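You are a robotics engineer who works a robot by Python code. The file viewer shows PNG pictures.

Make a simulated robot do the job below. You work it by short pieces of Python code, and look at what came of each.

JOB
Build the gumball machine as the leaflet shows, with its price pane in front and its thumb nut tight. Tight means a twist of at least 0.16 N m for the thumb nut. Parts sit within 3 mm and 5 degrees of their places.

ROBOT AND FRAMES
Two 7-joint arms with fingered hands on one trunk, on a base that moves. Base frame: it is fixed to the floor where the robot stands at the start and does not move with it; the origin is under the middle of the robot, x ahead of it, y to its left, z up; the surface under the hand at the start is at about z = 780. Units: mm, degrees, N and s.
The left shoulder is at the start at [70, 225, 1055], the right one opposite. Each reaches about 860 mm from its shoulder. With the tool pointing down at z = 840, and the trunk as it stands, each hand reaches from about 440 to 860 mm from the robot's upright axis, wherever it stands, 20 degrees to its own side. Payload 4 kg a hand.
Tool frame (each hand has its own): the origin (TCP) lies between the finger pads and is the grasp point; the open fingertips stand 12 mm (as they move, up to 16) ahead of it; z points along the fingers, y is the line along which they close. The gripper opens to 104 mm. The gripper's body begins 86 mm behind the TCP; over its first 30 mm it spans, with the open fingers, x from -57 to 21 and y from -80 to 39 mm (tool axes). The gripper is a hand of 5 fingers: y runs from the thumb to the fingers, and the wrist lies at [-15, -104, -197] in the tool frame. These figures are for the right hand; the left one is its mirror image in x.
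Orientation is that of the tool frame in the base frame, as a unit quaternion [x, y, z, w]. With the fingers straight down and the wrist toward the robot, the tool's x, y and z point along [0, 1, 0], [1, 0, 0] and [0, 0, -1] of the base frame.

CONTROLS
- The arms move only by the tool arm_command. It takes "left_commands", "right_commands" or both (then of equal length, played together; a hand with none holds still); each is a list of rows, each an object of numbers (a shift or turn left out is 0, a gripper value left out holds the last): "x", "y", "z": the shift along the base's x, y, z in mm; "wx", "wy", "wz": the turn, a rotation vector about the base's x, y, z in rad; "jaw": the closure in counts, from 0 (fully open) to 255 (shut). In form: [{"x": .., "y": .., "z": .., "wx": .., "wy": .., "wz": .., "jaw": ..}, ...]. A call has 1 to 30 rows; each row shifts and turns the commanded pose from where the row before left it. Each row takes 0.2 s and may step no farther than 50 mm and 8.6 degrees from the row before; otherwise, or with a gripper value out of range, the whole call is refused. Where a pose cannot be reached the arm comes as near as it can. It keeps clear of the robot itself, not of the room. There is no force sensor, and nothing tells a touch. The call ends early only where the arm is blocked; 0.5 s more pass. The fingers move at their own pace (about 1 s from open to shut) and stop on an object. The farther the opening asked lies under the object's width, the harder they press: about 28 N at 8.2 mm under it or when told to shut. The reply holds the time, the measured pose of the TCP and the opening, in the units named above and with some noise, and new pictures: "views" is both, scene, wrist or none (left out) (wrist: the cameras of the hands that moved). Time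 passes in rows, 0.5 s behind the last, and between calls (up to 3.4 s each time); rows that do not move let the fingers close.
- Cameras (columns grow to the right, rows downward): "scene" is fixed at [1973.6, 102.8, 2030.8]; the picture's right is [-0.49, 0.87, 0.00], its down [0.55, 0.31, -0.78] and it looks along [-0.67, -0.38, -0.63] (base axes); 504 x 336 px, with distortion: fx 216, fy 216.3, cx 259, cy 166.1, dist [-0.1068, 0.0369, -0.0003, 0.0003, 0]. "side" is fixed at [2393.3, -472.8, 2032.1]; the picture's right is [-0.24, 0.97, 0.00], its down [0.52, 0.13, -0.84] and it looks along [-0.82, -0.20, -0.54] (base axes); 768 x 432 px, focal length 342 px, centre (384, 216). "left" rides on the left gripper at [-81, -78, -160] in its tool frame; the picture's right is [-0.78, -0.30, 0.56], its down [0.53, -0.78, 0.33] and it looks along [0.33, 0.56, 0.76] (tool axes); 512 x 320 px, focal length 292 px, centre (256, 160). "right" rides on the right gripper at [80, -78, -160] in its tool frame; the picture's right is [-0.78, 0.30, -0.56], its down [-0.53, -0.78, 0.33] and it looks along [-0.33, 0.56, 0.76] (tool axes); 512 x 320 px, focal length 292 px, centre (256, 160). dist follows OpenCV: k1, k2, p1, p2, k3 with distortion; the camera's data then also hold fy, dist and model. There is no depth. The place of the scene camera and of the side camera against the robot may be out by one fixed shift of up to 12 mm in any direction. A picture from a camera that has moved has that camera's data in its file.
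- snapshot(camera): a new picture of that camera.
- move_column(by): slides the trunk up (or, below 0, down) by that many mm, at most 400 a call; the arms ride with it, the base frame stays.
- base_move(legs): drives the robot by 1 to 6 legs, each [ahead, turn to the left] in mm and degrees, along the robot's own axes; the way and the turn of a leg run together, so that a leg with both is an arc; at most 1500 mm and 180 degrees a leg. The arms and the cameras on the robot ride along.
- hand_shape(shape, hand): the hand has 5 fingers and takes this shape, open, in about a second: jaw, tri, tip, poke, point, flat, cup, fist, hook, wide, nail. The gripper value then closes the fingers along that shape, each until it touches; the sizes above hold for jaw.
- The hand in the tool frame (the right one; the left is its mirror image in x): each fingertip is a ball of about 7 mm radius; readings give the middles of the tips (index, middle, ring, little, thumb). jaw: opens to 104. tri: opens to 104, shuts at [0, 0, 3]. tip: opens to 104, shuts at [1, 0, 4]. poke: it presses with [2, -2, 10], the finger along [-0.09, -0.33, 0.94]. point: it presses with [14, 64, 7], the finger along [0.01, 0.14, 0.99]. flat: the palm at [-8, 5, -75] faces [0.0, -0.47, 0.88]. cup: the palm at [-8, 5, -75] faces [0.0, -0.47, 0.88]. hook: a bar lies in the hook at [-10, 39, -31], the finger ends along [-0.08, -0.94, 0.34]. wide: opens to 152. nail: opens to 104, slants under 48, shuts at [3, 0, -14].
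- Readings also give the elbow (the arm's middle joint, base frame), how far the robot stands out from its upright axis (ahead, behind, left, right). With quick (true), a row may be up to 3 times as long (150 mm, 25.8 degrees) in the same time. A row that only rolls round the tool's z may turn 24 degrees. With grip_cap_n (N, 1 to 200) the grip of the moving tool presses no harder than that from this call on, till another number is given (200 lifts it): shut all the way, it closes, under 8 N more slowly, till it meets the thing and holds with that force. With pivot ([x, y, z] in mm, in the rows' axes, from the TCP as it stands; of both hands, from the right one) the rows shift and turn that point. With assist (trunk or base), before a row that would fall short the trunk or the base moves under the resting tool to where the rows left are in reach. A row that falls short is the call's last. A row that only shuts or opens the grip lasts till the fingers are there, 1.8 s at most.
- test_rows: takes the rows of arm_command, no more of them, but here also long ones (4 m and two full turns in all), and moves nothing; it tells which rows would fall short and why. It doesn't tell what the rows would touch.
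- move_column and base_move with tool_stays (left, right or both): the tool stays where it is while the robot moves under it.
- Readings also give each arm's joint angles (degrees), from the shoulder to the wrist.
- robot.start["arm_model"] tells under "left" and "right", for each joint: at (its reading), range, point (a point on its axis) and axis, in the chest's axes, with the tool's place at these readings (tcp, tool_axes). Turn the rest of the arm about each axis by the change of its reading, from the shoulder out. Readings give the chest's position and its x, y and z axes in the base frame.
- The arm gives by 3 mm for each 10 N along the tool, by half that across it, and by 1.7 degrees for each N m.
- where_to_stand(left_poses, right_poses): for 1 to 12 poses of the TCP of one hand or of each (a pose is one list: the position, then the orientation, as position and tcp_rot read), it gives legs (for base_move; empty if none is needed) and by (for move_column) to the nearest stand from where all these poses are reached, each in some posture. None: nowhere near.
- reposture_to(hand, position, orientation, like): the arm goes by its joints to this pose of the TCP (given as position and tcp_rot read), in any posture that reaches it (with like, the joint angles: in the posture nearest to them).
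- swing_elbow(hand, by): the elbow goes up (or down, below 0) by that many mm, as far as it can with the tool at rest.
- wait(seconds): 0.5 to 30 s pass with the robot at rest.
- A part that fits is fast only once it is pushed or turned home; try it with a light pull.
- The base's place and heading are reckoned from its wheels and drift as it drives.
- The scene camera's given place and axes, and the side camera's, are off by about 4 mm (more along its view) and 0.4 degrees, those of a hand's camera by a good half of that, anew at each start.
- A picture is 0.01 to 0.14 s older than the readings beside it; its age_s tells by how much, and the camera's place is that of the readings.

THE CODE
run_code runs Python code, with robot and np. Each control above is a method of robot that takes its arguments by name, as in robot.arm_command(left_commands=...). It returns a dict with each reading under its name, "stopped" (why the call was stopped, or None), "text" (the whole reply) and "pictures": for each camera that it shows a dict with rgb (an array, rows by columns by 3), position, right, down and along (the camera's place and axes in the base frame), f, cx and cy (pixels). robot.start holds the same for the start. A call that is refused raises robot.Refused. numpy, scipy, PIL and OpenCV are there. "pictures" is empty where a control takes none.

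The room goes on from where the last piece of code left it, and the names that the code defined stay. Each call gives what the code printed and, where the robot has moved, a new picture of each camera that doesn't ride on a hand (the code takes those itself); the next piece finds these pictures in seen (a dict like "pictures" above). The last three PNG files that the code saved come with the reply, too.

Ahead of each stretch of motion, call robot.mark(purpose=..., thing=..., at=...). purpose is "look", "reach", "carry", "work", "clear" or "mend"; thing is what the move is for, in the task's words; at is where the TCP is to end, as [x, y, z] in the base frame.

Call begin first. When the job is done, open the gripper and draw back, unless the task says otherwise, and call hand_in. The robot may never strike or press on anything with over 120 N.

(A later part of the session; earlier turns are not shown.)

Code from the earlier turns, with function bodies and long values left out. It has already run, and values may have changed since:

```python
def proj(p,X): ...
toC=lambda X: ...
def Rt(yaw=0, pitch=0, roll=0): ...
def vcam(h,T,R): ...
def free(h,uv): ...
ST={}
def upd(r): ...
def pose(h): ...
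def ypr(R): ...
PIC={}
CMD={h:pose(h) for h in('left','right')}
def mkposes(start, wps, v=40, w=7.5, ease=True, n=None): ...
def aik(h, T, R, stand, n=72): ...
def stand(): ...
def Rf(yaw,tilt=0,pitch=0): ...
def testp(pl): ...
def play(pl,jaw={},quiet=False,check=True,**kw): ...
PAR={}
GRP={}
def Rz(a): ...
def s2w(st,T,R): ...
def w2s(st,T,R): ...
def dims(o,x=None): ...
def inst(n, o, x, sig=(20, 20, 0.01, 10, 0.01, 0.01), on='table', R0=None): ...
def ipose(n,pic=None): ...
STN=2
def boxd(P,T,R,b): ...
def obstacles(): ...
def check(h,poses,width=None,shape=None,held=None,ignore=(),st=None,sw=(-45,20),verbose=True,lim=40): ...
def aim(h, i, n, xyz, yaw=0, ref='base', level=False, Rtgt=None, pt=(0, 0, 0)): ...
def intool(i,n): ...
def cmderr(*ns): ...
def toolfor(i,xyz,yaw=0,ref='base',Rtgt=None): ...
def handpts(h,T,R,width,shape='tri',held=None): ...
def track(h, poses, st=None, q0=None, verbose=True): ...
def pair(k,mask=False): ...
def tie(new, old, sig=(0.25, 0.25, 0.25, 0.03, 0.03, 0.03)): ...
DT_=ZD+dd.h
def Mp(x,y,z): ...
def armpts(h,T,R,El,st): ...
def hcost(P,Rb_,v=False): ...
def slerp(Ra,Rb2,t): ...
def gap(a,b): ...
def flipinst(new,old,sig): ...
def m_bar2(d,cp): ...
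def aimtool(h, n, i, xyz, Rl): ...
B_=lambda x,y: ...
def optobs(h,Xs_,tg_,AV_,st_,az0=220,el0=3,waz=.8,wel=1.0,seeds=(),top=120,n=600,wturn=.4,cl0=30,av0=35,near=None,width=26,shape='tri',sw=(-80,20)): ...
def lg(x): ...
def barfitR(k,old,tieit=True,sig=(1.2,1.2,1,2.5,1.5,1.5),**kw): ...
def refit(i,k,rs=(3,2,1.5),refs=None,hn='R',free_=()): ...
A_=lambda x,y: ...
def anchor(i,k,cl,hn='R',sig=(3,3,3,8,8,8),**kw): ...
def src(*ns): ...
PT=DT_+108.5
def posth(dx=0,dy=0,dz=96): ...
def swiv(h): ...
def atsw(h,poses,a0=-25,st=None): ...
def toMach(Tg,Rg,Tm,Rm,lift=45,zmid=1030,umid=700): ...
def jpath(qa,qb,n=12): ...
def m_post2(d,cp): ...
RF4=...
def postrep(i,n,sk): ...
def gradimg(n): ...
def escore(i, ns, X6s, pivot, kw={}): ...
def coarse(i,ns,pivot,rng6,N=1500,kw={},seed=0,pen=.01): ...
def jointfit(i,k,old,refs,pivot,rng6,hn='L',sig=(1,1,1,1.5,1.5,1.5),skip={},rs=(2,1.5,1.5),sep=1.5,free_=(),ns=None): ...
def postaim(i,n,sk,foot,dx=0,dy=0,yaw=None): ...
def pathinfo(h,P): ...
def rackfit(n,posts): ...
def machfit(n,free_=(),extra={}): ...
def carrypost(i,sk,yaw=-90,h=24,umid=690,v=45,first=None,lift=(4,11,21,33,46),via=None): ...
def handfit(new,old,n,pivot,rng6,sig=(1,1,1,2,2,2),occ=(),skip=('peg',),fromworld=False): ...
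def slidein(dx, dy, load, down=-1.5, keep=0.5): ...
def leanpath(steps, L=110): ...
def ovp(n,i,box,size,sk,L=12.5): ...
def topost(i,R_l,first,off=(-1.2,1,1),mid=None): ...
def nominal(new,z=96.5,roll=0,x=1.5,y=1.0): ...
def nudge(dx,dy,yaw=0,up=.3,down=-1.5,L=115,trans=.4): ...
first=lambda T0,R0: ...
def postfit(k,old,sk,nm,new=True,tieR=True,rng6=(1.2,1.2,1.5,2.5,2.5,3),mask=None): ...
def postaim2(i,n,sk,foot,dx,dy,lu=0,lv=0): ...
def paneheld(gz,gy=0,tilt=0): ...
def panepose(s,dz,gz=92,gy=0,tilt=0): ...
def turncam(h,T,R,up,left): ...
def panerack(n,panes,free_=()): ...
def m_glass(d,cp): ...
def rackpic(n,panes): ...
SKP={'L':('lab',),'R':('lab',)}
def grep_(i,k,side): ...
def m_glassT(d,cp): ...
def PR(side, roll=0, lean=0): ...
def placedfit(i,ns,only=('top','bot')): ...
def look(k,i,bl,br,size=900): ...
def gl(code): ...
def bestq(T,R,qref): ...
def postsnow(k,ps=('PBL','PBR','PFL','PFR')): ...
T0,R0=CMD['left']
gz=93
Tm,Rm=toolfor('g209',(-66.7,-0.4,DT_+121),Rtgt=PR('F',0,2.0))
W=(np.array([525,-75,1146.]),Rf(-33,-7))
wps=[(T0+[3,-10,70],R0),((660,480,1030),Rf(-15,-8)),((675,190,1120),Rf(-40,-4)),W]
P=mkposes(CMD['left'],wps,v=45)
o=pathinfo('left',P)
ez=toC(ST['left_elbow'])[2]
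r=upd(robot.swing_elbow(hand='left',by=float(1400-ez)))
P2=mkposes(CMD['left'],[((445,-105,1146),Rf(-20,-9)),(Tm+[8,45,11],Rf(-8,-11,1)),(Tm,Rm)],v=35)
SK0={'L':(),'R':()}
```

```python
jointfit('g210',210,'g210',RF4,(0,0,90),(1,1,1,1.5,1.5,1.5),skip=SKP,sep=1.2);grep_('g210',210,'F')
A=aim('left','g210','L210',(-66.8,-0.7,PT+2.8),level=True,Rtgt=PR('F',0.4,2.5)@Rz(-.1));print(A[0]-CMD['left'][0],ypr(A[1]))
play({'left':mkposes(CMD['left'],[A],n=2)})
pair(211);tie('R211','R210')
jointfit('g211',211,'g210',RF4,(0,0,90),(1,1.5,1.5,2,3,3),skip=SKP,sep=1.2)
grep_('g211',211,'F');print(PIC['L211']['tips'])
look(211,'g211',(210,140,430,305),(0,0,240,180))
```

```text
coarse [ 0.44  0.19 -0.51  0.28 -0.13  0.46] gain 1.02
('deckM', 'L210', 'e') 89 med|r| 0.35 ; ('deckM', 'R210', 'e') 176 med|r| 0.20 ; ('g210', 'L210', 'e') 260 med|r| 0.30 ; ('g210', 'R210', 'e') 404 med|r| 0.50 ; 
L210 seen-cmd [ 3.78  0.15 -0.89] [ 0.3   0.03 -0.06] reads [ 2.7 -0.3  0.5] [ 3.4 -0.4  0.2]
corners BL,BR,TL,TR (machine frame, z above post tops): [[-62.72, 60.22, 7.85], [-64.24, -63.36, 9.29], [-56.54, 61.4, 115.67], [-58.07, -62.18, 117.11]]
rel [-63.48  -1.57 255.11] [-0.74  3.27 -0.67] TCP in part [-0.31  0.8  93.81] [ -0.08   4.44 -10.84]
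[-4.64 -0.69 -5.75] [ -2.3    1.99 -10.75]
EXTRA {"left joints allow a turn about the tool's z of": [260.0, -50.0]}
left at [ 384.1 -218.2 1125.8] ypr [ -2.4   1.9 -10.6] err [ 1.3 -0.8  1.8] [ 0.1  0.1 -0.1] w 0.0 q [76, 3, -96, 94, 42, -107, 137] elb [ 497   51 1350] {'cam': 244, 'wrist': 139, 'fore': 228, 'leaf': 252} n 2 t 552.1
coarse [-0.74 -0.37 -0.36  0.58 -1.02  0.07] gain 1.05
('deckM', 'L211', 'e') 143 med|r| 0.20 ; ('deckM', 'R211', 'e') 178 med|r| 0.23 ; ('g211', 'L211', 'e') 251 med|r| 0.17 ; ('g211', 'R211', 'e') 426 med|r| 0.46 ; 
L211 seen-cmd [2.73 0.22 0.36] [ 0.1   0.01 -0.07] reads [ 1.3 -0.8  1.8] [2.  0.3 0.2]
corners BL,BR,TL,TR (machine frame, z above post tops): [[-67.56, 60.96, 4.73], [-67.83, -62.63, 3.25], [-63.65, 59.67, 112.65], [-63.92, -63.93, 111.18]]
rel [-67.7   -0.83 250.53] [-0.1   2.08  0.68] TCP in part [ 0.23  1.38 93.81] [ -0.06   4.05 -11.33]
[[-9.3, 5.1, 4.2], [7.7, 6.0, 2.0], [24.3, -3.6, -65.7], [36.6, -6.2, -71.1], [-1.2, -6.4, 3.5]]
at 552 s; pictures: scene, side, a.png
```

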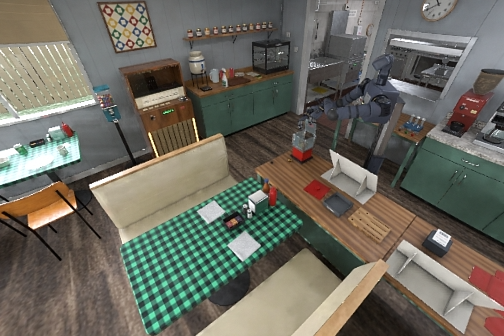

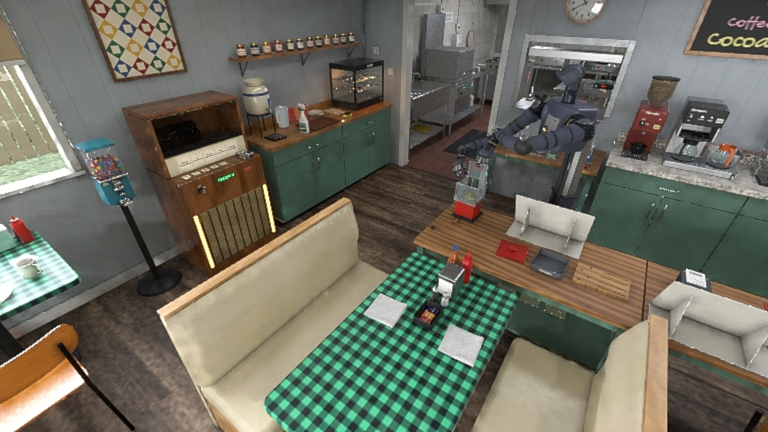

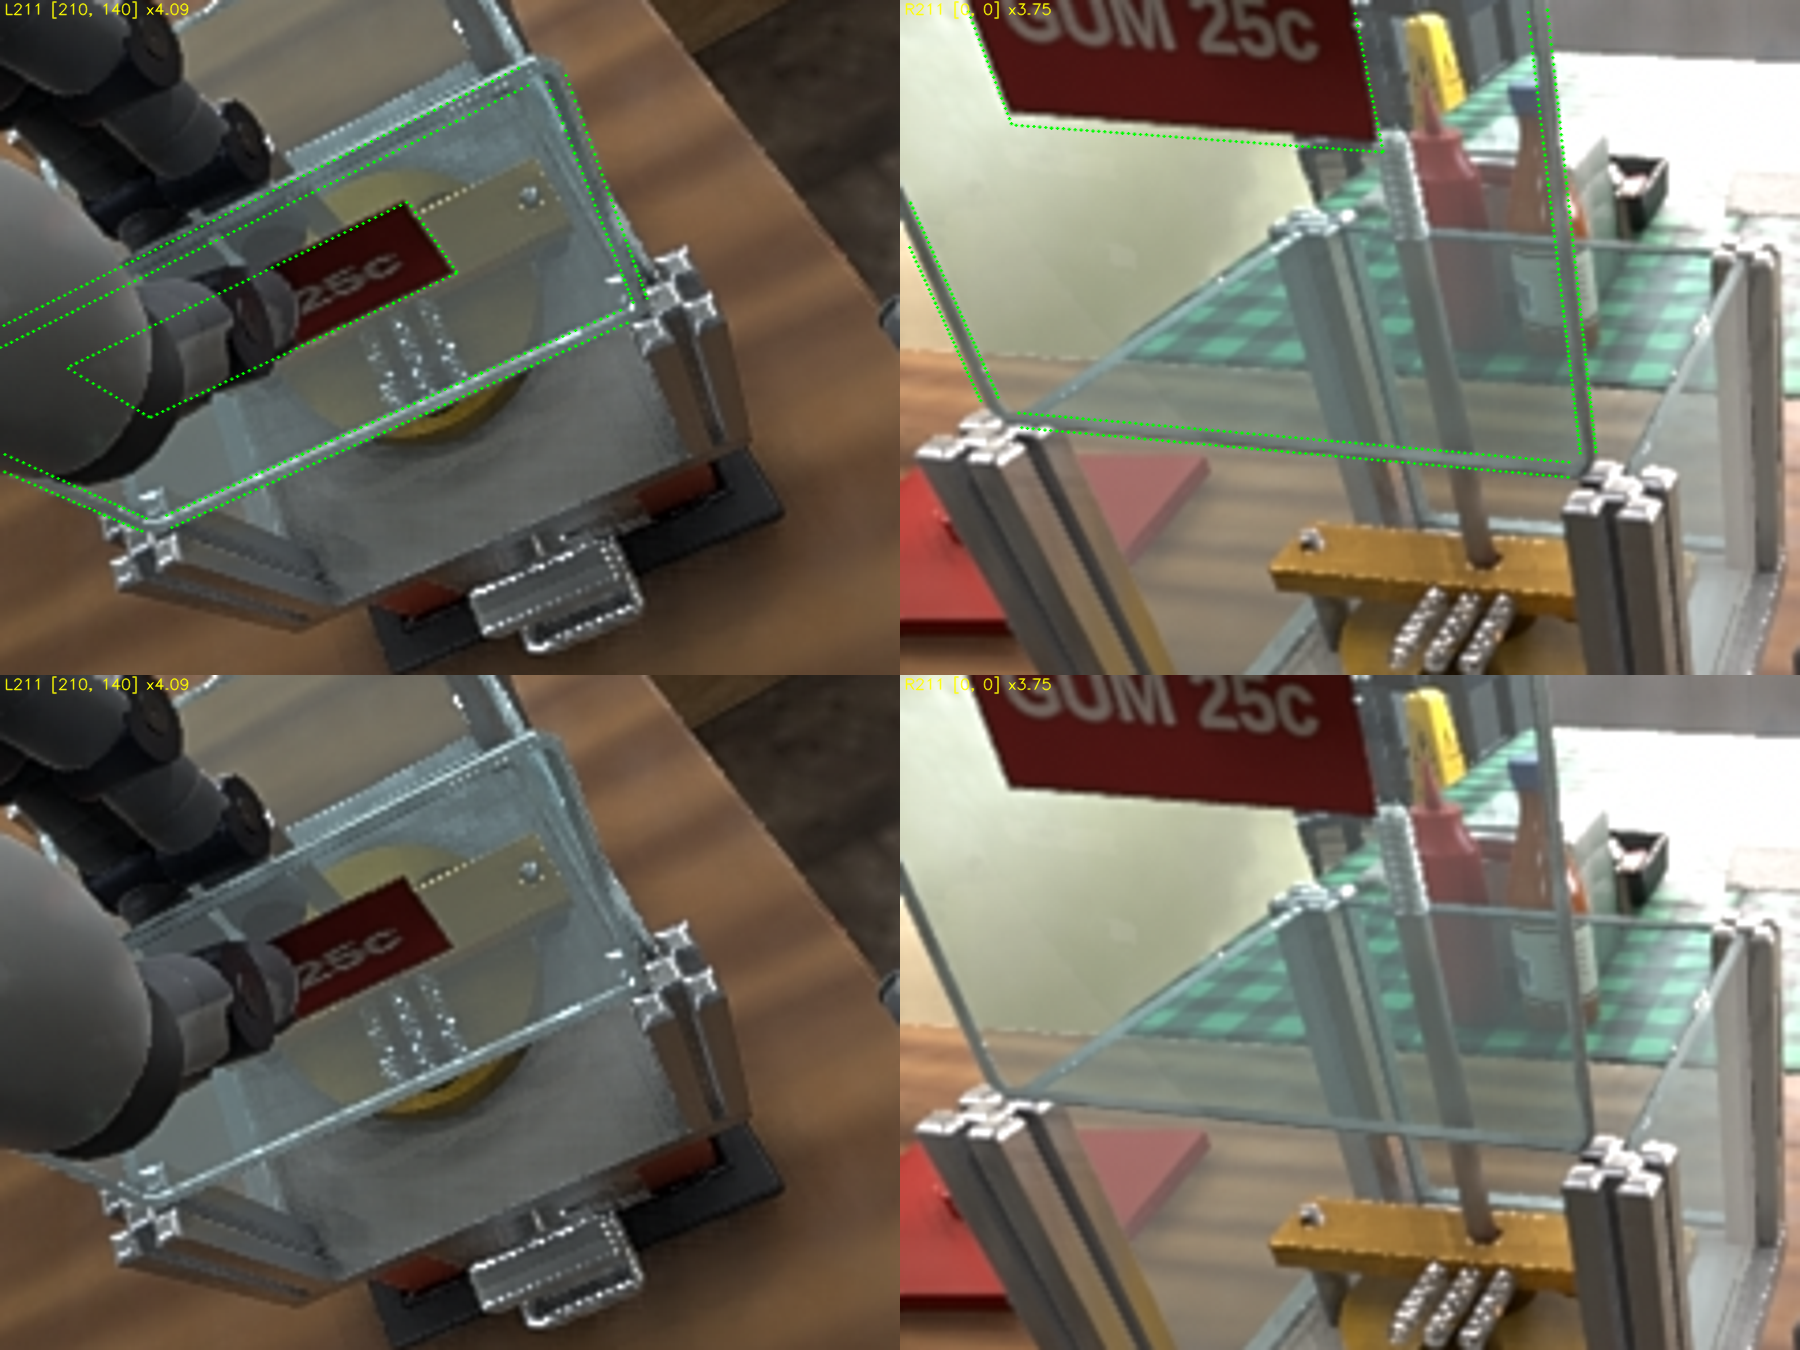

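```python
A=aim('left','g211','L211',(-66.9,-0.7,PT+2.0),level=True,Rtgt=PR('F',0.5,2.1)@Rz(-.1))
B=aim('left','g211','L211',(-66.9,-0.7,PT-4.5),level=True,Rtgt=PR('F',0.5,2.1)@Rz(-.1))
print(A[0]-CMD['left'][0],ypr(A[1]))
play({'left':[A]+mkposes(A,[B],n=2,ease=False)})
pair(212);tie('R212','R211')
jointfit('g212',212,'g211',RF4,(0,0,90),(1,1.5,3,3,3,2.5),skip=SKP,sep=1.2)
grep_('g212',212,'F');print(PIC['L212']['tips'])
look(212,'g212',(210,140,430,305),(0,0,240,180))
```

```text
[ 0.85  0.41 -1.99] [ -2.28   1.96 -10.94]
EXTRA {"left joints allow a turn about the tool's z of": [260.0, -50.0]}
left at [ 385.2 -216.7 1114.9] ypr [ -2.5   1.9 -10.6] err [ 1.6  0.3 -0.7] [ 0.3  0.  -0.2] w 0.0 q [75, 3, -96, 94, 41, -106, 137] elb [ 500   54 1343] {'cam': 234, 'wrist': 130, 'fore': 220, 'leaf': 244} n 3 t 553.1
coarse [-0.17 -0.08 -0.34  0.15 -0.67  0.23] gain 1.04
('deckM', 'L212', 'e') 144 med|r| 0.23 ; ('deckM', 'R212', 'e') 177 med|r| 0.20 ; ('g212', 'L212', 'e') 257 med|r| 0.19 ; ('g212', 'R212', 'e') 405 med|r| 0.57 ; 
L212 seen-cmd [ 2.16  1.12 -0.42] [ 0.35 -0.02 -0.16] reads [ 1.6  0.3 -0.7] [0.6 0.9 0.2]
corners BL,BR,TL,TR (machine frame, z above post tops): [[-67.05, 62.13, -4.58], [-67.22, -61.46, -5.81], [-63.42, 61.05, 103.36], [-63.59, -62.54, 102.12]]
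rel [-67.13   0.34 241.34] [-0.06  1.93  0.57] TCP in part [ 0.14  1.34 93.71] [ -0.19   3.9  -11.15]
[[-9.3, 5.1, 4.2], [7.7, 6.0, 2.0], [24.3, -3.6, -65.7], [36.6, -6.2, -71.1], [-1.2, -6.4, 3.5]]
at 553 s; pictures: scene, side, a.png
```

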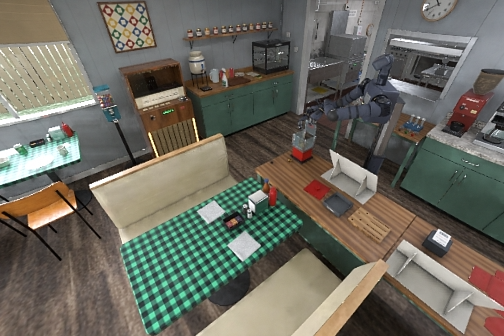

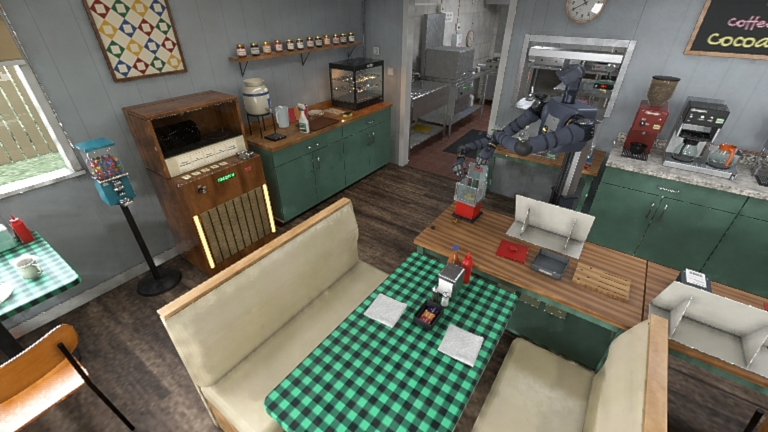

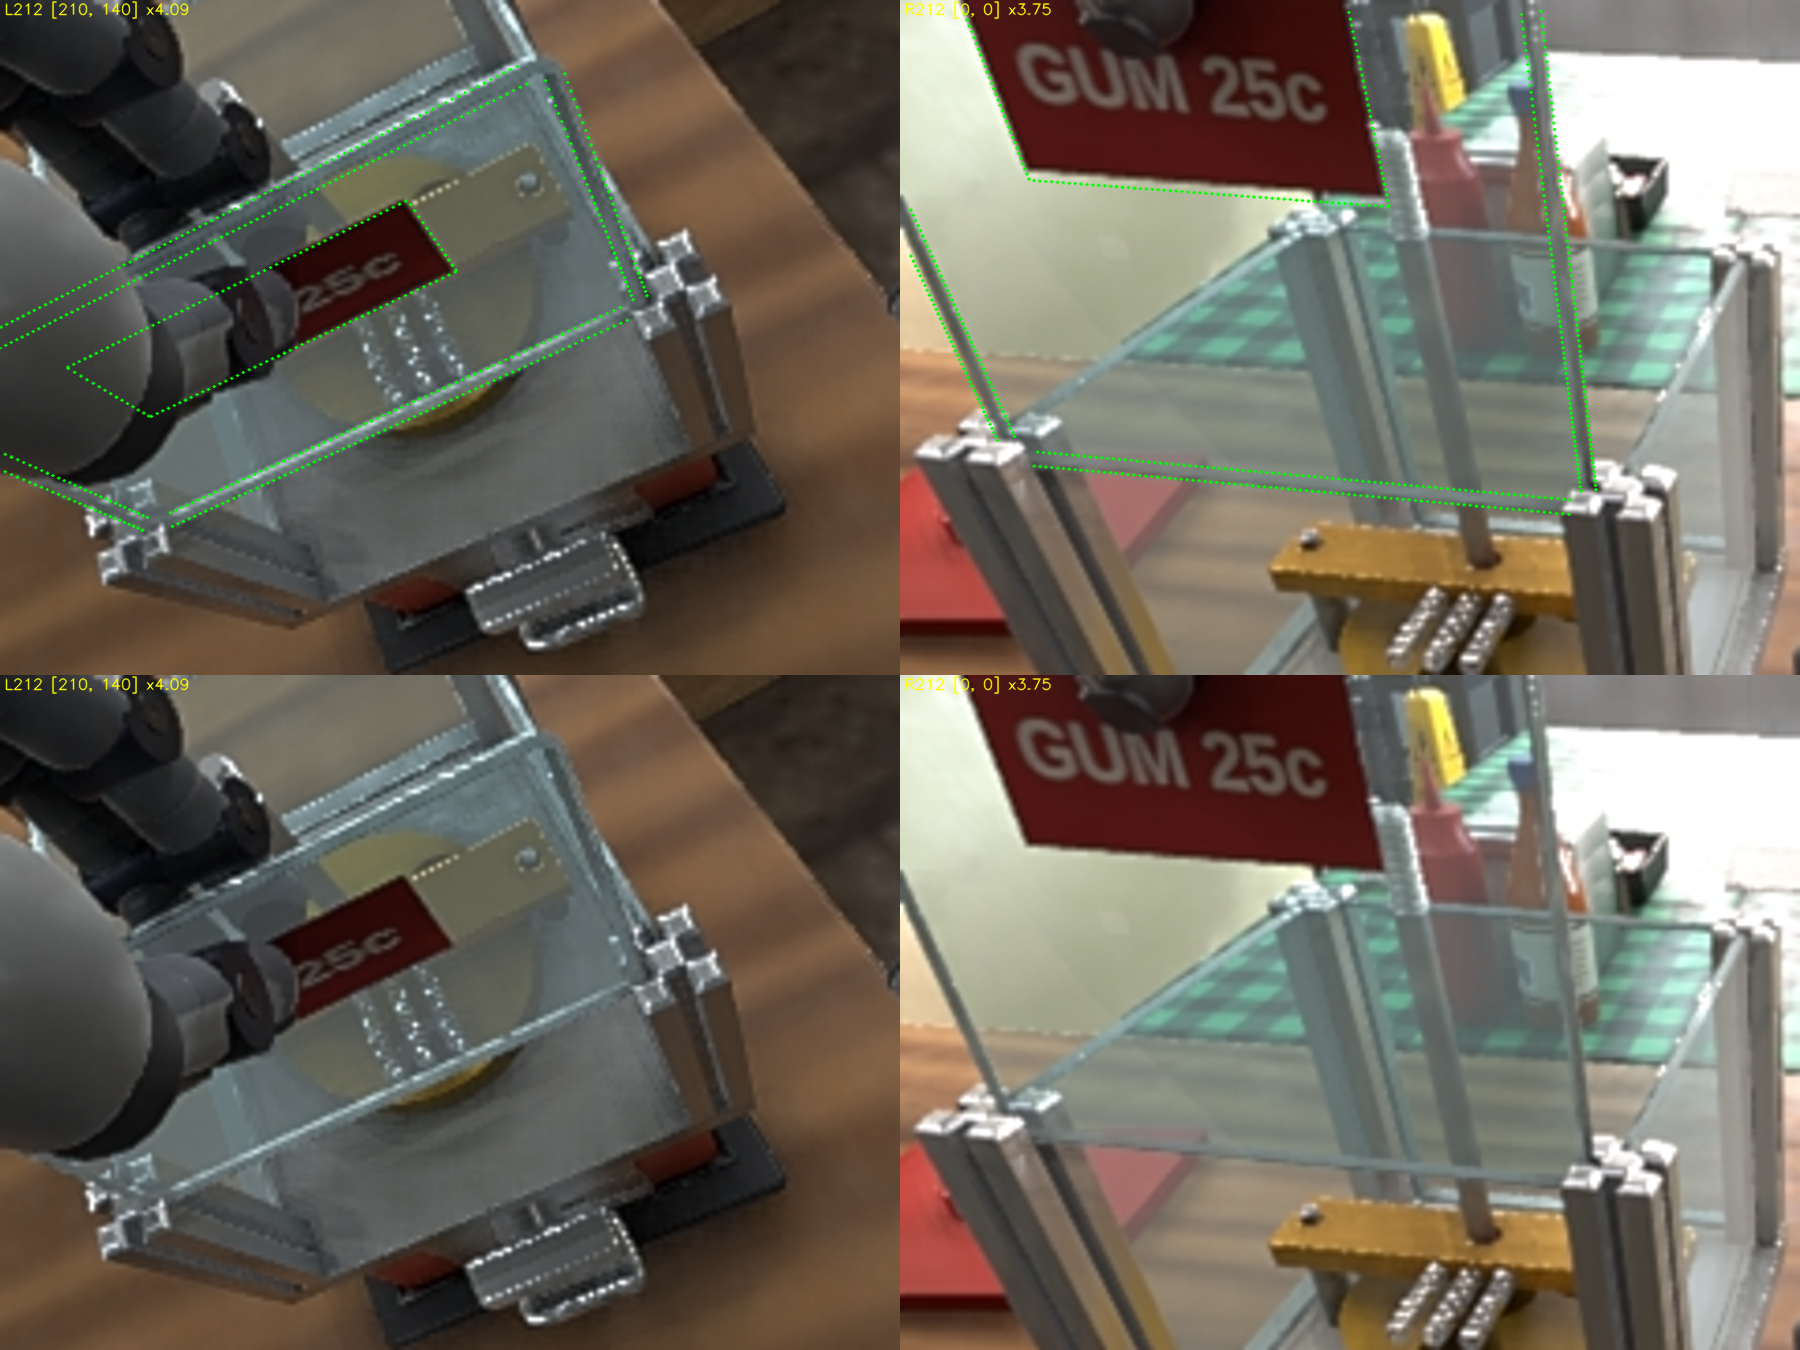

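```python
A=aim('left','g212','L212',(-66.8,-0.5,PT-15),level=True,Rtgt=PR('F',0,1.0)@Rz(-.1))
B=aim('left','g212','L212',(-66.8,-0.5,DT_+0.8),level=True,Rtgt=PR('F',0,0)@Rz(-.1))
y_,p_,r_=ypr(B[1]);print(ypr(A[1]),ypr(B[1]))
A=(A[0],Rt(y_,2.4,r_));B=(B[0],Rt(y_,3,r_+1))
P=mkposes(CMD['left'],[A],n=2,ease=False)+mkposes(A,[B],v=15)
check('left',P,width=22,shape='tri');pathinfo('left',P)
S=handpts('left',*s2w(STN,*B),22);Tb_,Rb_=ipose('base');Sm=(S[:,:3]-Tb_)@Rb_
for nm,ax,val in(('L',1,65.7),('R',1,-66.4)):
    dd=np.hypot(Sm[:,ax]-val,np.clip(Sm[:,2]-PT,0,None))-S[:,3]-1.5;print(nm,dd.min().round(1))
play({'left':P})
pair(213);tie('R213','R212')
machfit('L213');machfit('R213');cmderr('L213')
inst('GF','glass',[-66.8,-0.5,DT_,0,0,0],(.3,.5,3,.4,.5,.5),on='base')
print(intool('GF','L213'))
look(213,'GF',(200,100,480,310),(0,40,290,260))
```

```text
[ -2.28   2.89 -11.51] [ -2.28   3.89 -11.51]
check 10 {'hand-base': (18, 7, 18), 'hand-PFL': (8, 9, 23)}
end q [  70.   -1. -109.   83.   38.  -95.  144.] min margin 14 max q2 2 elb [ 472.   45. 1311.] leaf 198 n 10
L 13.0
R 47.9
EXTRA {"left joints allow a turn about the tool's z of": [260.0, -70.0]}
left at [ 383.3 -216.9 1012.1] ypr [ -2.5   3.2 -10.7] err [ 2.5 -0.2 -0.9] [-0.2 -0.2 -0.2] w 0.0 q [66, 0, -104, 83, 33, -97, 141] elb [ 474   56 1293] {'cam': 169, 'wrist': 77, 'fore': 158, 'leaf': 188} n 10 t 555.5
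L213 seen-cmd [ 2.71  1.86 -0.42] [-0.12 -0.12 -0.01] reads [ 2.5 -0.2 -0.9] [ 3.   2.3 -0.7]
(array([ 0.65,  2.11, 94.46]), array([ -0.12,   3.12, -10.63]))
at 556 s; pictures: scene, side, a.png
```

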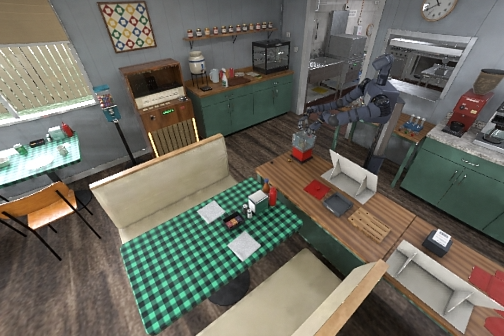

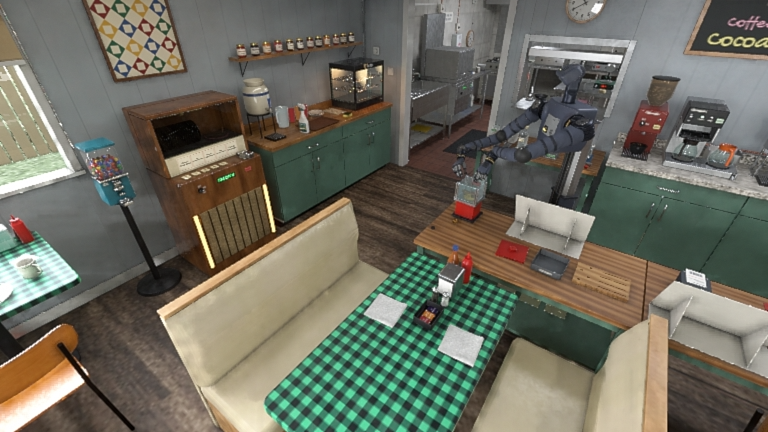

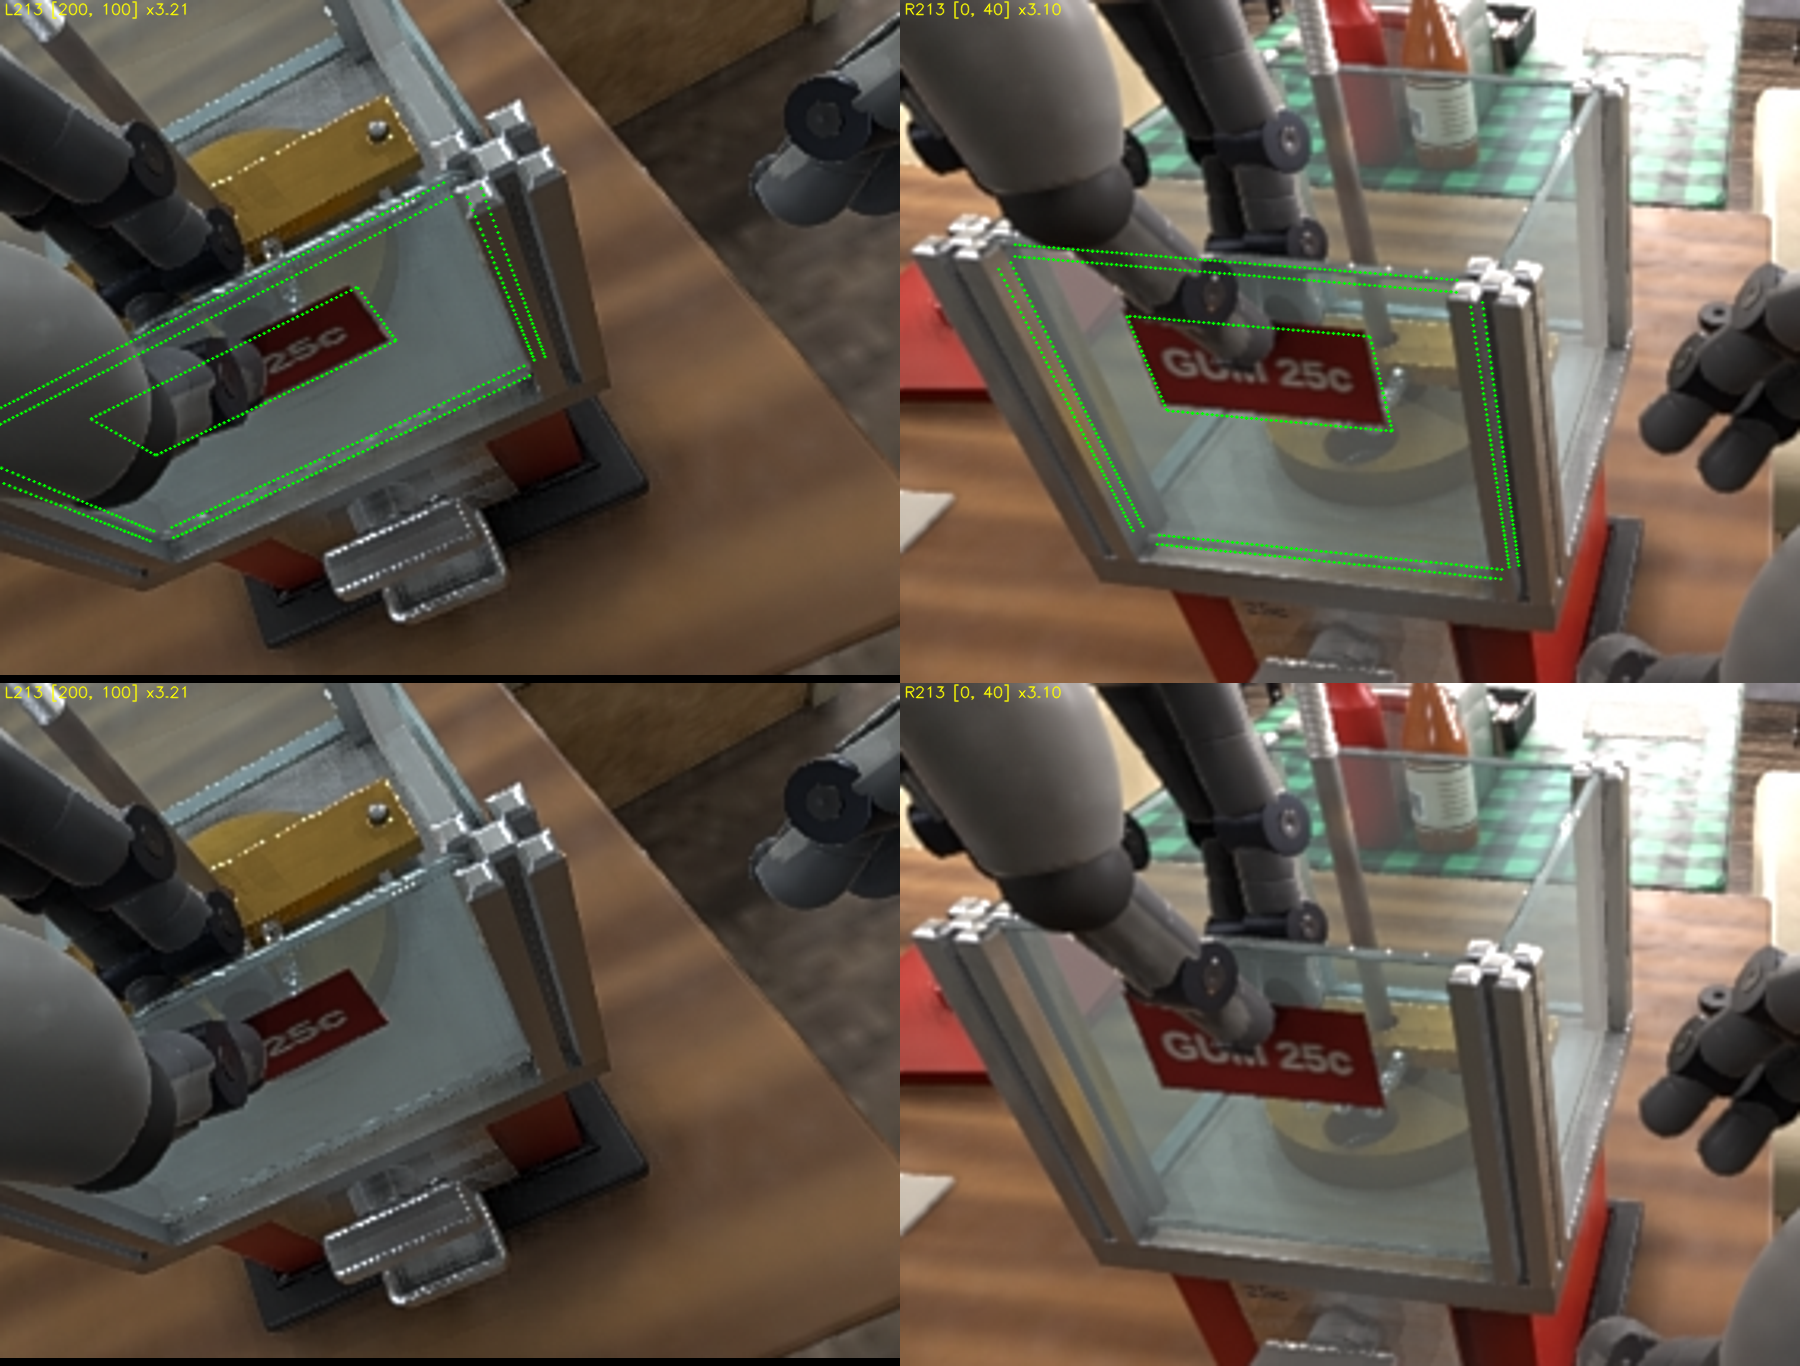

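```python
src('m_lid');print(dims('lid'),PAR['p_lid0'],[ (k[1],k[2]) for k in GRP if k[0]=='lid0'])
dl=dims('lid')
L=obstacles()['leaf'][0]
for yw in (-30,-45,-60,-82,-100,-120):
    T,R=w2s(STN,np.r_[ipose('lid0')[0][:2],780+11+12],Rt(yw))
    r,D=aik('left',T,R,stand(),72)
    if r is None: print(yw,'far');continue
    Q_,mg,El=r;ok=(mg>5)&(Q_[:,5]<20)&(np.abs(Q_[:,0])<110)
    print(yw,round(D),[(int(El[i][2]),int(mg[i]),int((boxd(armpts('left',T,R,El[i],stand())[:,:3],*L)-50).min())) for i in np.where(ok)[0]][::2])
```

```text
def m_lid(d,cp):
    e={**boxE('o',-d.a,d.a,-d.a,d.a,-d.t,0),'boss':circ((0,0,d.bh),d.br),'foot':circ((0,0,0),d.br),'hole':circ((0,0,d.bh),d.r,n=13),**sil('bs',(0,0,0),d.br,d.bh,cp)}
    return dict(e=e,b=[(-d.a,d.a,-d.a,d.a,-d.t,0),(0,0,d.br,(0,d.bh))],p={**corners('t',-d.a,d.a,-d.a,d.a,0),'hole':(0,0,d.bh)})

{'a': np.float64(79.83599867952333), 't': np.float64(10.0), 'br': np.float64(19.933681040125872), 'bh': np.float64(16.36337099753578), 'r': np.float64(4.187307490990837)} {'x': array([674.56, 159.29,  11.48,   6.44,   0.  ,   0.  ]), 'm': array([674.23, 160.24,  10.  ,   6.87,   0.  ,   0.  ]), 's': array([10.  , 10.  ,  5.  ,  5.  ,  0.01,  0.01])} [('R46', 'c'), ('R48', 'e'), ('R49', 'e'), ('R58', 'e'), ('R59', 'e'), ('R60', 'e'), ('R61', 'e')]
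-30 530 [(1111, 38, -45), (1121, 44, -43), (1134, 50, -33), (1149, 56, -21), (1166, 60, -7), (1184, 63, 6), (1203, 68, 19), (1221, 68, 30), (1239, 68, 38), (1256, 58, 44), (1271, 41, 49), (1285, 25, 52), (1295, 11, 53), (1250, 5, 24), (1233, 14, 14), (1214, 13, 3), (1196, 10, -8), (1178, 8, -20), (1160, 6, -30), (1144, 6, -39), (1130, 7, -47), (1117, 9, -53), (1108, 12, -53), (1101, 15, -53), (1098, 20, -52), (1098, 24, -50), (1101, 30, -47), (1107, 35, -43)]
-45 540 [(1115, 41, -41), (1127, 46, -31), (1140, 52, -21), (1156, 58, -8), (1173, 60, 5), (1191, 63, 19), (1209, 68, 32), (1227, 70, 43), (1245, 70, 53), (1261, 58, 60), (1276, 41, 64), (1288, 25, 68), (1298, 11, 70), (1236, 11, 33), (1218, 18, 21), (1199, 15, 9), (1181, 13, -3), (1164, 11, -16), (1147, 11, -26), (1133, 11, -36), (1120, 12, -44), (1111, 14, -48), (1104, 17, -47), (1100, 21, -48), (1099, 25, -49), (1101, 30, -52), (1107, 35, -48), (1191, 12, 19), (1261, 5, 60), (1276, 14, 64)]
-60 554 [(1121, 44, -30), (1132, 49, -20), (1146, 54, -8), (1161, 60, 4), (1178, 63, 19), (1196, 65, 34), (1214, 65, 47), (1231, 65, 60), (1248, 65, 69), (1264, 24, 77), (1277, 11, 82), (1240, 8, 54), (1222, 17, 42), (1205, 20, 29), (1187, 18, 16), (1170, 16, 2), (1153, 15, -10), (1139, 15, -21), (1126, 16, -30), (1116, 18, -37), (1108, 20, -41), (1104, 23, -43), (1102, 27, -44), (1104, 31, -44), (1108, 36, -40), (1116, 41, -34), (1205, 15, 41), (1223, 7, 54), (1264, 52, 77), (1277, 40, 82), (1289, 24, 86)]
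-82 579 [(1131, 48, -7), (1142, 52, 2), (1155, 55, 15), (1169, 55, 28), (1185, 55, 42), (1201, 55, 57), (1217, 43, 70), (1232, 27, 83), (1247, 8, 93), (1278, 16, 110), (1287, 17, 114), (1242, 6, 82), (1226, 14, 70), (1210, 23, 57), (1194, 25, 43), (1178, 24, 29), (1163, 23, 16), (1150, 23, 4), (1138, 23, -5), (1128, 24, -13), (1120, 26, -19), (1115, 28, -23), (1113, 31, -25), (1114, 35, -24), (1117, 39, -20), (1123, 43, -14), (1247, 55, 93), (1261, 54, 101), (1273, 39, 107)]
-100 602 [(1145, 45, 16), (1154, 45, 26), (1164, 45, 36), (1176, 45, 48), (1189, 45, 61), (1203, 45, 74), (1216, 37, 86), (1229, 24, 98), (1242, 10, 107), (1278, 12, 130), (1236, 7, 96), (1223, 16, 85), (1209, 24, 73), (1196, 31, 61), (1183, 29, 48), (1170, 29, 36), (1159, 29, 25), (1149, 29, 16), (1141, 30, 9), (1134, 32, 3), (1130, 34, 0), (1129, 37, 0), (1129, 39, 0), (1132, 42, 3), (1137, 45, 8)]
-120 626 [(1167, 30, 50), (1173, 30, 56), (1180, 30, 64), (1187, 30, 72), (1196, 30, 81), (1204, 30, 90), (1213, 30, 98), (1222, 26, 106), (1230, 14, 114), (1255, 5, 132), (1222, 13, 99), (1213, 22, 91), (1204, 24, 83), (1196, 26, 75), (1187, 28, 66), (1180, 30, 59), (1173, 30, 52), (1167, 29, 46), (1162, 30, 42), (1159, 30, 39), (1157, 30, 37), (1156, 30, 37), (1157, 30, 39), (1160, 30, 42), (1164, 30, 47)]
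at 556 s; pictures: none, as the robot has not moved
```

```python
print(PIC['R213']['position'],vcam('right',*pose('right')))
def lidpts(z): return np.array([Mp(x,y,z) for x,y in((-80,-80),(-80,80),(80,80),(80,-80),(0,0))])
def vproj(cam,X):
    p,r_,d_,a_=cam[:4] if not isinstance(cam,dict) else (cam['position'],cam['right'],cam['down'],cam['along'])
    V=X-p;return np.c_[256+292*(V@r_)/(V@a_),160+292*(V@d_)/(V@a_)]
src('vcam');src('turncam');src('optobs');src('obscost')
```

```text
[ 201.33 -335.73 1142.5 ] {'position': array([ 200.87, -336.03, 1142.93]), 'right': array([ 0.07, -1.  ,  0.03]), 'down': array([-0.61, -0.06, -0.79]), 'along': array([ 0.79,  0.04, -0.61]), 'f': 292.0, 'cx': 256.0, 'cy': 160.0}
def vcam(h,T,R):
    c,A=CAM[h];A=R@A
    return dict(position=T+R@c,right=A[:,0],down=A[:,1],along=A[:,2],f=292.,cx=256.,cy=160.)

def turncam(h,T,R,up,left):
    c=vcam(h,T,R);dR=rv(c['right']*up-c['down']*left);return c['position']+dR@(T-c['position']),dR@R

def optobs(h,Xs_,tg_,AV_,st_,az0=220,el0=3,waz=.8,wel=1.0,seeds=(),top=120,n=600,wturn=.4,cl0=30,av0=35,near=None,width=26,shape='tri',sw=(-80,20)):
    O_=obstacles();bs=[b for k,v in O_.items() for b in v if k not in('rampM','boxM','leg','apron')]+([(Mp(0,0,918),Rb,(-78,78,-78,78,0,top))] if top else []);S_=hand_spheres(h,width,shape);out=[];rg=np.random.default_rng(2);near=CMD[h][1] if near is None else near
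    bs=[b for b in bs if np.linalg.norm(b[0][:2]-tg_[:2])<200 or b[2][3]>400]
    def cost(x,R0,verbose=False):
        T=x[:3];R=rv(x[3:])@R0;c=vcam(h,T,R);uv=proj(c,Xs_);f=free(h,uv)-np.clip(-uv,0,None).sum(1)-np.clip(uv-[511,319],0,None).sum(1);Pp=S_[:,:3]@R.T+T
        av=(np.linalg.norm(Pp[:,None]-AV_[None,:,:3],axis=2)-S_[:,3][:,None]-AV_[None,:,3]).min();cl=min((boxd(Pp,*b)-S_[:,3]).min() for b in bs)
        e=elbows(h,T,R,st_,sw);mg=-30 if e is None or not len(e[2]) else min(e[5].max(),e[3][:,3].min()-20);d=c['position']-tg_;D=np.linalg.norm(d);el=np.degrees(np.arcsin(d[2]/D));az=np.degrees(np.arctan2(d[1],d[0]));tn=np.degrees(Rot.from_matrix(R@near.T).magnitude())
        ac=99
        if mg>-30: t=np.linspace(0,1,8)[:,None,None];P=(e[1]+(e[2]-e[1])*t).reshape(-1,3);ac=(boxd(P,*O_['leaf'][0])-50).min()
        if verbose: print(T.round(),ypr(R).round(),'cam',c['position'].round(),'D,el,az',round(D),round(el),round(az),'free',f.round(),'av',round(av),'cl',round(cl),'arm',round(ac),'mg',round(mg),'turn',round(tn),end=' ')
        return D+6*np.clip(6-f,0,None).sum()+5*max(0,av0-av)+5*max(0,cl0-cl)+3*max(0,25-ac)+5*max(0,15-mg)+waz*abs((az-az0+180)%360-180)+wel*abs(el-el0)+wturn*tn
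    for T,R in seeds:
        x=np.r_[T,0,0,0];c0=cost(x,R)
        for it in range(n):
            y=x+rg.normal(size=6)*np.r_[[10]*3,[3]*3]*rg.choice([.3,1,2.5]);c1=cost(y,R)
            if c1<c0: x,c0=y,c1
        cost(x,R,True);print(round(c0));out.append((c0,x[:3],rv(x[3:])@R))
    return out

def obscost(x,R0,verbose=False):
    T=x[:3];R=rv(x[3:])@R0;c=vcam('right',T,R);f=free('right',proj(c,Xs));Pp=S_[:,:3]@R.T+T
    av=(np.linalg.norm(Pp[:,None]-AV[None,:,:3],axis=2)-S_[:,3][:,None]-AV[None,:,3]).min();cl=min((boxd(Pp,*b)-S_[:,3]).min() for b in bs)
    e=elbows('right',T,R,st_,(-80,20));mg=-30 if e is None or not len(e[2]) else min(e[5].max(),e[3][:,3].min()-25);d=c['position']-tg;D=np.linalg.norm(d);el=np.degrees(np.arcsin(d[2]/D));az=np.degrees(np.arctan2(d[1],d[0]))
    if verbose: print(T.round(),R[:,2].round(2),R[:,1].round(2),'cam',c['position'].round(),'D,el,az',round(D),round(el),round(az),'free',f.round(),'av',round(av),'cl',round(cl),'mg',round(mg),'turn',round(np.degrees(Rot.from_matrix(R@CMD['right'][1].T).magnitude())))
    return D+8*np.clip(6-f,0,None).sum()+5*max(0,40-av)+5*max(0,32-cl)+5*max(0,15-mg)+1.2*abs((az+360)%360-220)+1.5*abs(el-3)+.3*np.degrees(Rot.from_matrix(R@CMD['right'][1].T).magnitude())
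at 556 s; pictures: none, as the robot has not moved
```

```python
cR=vcam('right',*pose('right'))
for z in (1087,1032): print(z,proj(cR,np.vstack([lidpts(z),Mp(0,0,z+16)])).round())
T0,R0=CMD['left']
lc=ipose('lid0')[0];print(lc)
YL=-84
Tg,Rg=w2s(STN,np.r_[lc[:2],lc[2]+12.5],Rt(YL));print(Tg,ypr(Rg))
up=mkposes(CMD['left'],[(T0+[-1,0,30],R0)],n=2,ease=False)
for wp in ([(T0+[2,10,75],Rf(-10,-8,1)),(T0+[70,110,100],Rf(-45,-3)),((600,60,1080),Rt(-75)),(Tg+[-3,-12,170],Rg)],
           [(T0+[2,10,75],Rf(-10,-8,1)),(T0+[100,100,100],Rf(-55,-3)),((630,40,1060),Rt(-84)),(Tg+[-3,-20,150],Rg)]):
    P=mkposes(up[-1],wp+[(Tg+[0,0,70],Rg)],v=48);Pd=mkposes(P[-1],[(Tg,Rg)],v=20)
    o=pathinfo('left',up+P+Pd);print([(int(x[2][2]),int(x[1]),int(x[0][1])) for x in o]);check('left',up+P+Pd,width=60,shape='tri',ignore=('lid0',))
```

```text
1087 [[211.  53.]
 [-44.  38.]
 [ 93.  -4.]
 [245.   3.]
 [136.  16.]
 [131.  -6.]]
1032 [[216. 133.]
 [  1. 117.]
 [108.  49.]
 [245.  57.]
 [149.  81.]
 [145.  64.]]
[674.56 159.29 791.6 ]
[673.46 159.81 804.1 ] [-84.6  -0.    0. ]
end q [ 23.  55. -71.  57. 147. -22. -97.] min margin 15 max q2 82 elb [ 536.  400. 1242.] leaf 91 n 25
[(1295, 15, 0), (1305, 14, 0), (1323, 14, 2), (1340, 15, 6), (1353, 18, 11), (1367, 22, 16), (1381, 27, 22), (1396, 24, 29), (1402, 20, 37), (1410, 17, 47), (1417, 17, 57), (1424, 18, 65), (1429, 20, 72), (1423, 20, 78), (1416, 22, 81), (1410, 24, 81), (1394, 32, 79), (1364, 31, 75), (1326, 23, 70), (1307, 20, 67), (1301, 16, 65), (1285, 15, 63), (1266, 18, 59), (1251, 15, 56), (1242, 16, 54)]
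check 25 {'hand-base': (13, 0, 18), 'hand-PFL': (22, 0, 23), 'arm-leaf': (11, 24, ''), 'hand-table': (12, 24, 16)}
end q [ 23.  55. -71.  57. 147. -22. -97.] min margin 15 max q2 76 elb [ 536.  400. 1242.] leaf 91 n 25
[(1295, 15, 0), (1305, 14, 0), (1323, 14, 2), (1340, 15, 6), (1353, 19, 11), (1366, 24, 16), (1380, 30, 21), (1394, 29, 28), (1409, 27, 34), (1415, 25, 41), (1421, 25, 50), (1424, 27, 57), (1432, 21, 63), (1430, 18, 68), (1424, 17, 72), (1411, 20, 75), (1393, 28, 76), (1367, 30, 74), (1330, 19, 70), (1311, 14, 67), (1301, 16, 65), (1285, 15, 63), (1266, 18, 59), (1251, 15, 56), (1242, 16, 54)]
check 25 {'hand-base': (13, 0, 18), 'hand-PFL': (22, 0, 23), 'arm-leaf': (11, 24, ''), 'hand-table': (12, 24, 16)}
at 556 s; pictures: none, as the robot has not moved
```

```python
for YL in (-50,-60,-70):
    Tg,Rg=w2s(STN,np.r_[lc[:2],lc[2]+12.5],Rt(YL))
    wp=[(T0+[2,10,75],Rf(-10,-8,1)),(T0+[100,100,100],Rf(YL*.7,-3)),((630,40,1060),Rt(YL)),(Tg+[-3,-20,150],Rg)]
    P=mkposes(up[-1],wp+[(Tg+[0,0,70],Rg)],v=48);Pd=mkposes(P[-1],[(Tg,Rg)],v=20)
    o=pathinfo('left',up+P+Pd);print(YL,[(int(x[2][2]),int(x[1]),int(x[0][1])) for x in o][-10:],testp({'left':up+P+Pd}))
    Th,Rh=w2s(STN,Mp(0,0,1073.3+6+11+12.5),Rt(YL-7.9))
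    P2=mkposes((Tg,Rg),[(Tg+[0,0,40],Rg),((660,110,1000),Rg),((610,-20,1105),Rh),(Th+[25,35,10],Rh),(Th,Rh)],v=40)+[(Th+[0,0,-z],Rh) for z in (20,40,57)]
    o2=track('left',P2,q0=o[-1][0],verbose=False);print('  back',[(int(x[2][2]),int(x[1]),int(x[0][1])) for x in o2],o2[-1][0].round(),min(int((boxd(armpts('left',*p,x[2],stand())[:,:3],*L)-50).min()) for x,p in zip(o2,P2)))
    cL=vcam('left',Th,Rh);uv=proj(cL,np.vstack([lidpts(1090),Mp(-80,0,1090),Mp(0,-80,1090),Mp(0,80,1090)]));print(uv.round().tolist(),free('left',uv).round())
```

```text
end q [ 28.  58. -85.  71. -24. -12. 109.] min margin 15 max q2 77 elb [ 546.  405. 1260.] leaf 64 n 23
-50 [(1394, 32, 76), (1384, 35, 77), (1365, 40, 75), (1339, 44, 71), (1324, 46, 68), (1318, 46, 67), (1302, 51, 65), (1285, 55, 62), (1269, 58, 59), (1260, 61, 58)] True
  back [(1277, 58, 61), (1311, 51, 66), (1339, 44, 70), (1360, 41, 74), (1377, 37, 76), (1385, 34, 77), (1394, 31, 77), (1400, 29, 75), (1402, 28, 72), (1401, 28, 68), (1403, 29, 62), (1401, 29, 56), (1399, 30, 50), (1397, 32, 44), (1394, 34, 37), (1392, 37, 31), (1387, 42, 24), (1378, 44, 21), (1365, 44, 21), (1352, 43, 20), (1341, 43, 20)] [  75.   20. -104.   93.   36.  -62.   82.] 71
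[[394.0, 97.0], [379.0, 399.0], [164.0, 307.0], [209.0, 122.0], [265.0, 214.0], [387.0, 226.0], [282.0, 112.0], [244.0, 341.0]] [96.  0. 13.  0. 23. 93. 32.  0.]
end q [ 23.  58. -76.  68. -14.  -2.  86.] min margin 15 max q2 78 elb [ 538.  413. 1253.] leaf 71 n 24
-60 [(1399, 29, 77), (1388, 33, 77), (1368, 39, 75), (1333, 54, 71), (1314, 59, 69), (1308, 59, 67), (1293, 63, 65), (1277, 66, 62), (1261, 68, 59), (1252, 65, 57)] True
  back [(1272, 65, 61), (1309, 54, 67), (1342, 43, 71), (1368, 34, 74), (1387, 28, 76), (1402, 23, 76), (1413, 20, 76), (1419, 21, 74), (1423, 25, 71), (1430, 25, 67), (1432, 27, 61), (1430, 29, 56), (1428, 31, 50), (1426, 32, 44), (1424, 34, 38), (1421, 35, 32), (1415, 36, 25), (1413, 35, 22), (1399, 35, 21), (1385, 35, 21), (1374, 34, 20)] [  82.   21. -112.   93.   40.  -50.   78.] 81
[[369.0, 85.0], [409.0, 375.0], [171.0, 332.0], [195.0, 139.0], [265.0, 215.0], [386.0, 203.0], [267.0, 117.0], [262.0, 348.0]] [ 84.   0.   0.   0.  21. 115.  19.   0.]
end q [  38.   57. -100.   64.   45.   10.   31.] min margin 15 max q2 76 elb [ 562.  384. 1273.] leaf 92 n 24
-70 [(1410, 20, 76), (1404, 17, 75), (1377, 30, 75), (1344, 42, 71), (1327, 44, 68), (1321, 44, 67), (1307, 45, 64), (1294, 45, 61), (1280, 46, 58), (1272, 46, 57)] True
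  back [(1288, 46, 60), (1317, 44, 66), (1339, 47, 71), (1355, 51, 74), (1366, 45, 77), (1372, 40, 78), (1373, 37, 78), (1370, 35, 76), (1363, 33, 73), (1352, 33, 69), (1337, 34, 63), (1327, 34, 58), (1317, 34, 52), (1307, 35, 47), (1298, 36, 41), (1290, 39, 34), (1281, 44, 28), (1276, 46, 25), (1266, 47, 24), (1257, 47, 24), (1249, 46, 23)] [ 54.  24. -74.  92.  35. -60.  39.] 99
[[345.0, 78.0], [434.0, 342.0], [183.0, 357.0], [184.0, 157.0], [264.0, 217.0], [380.0, 181.0], [252.0, 123.0], [282.0, 351.0]] [ 78.   0.   0.   0.  21. 125.   6.   0.]
at 556 s; pictures: scene, side
```

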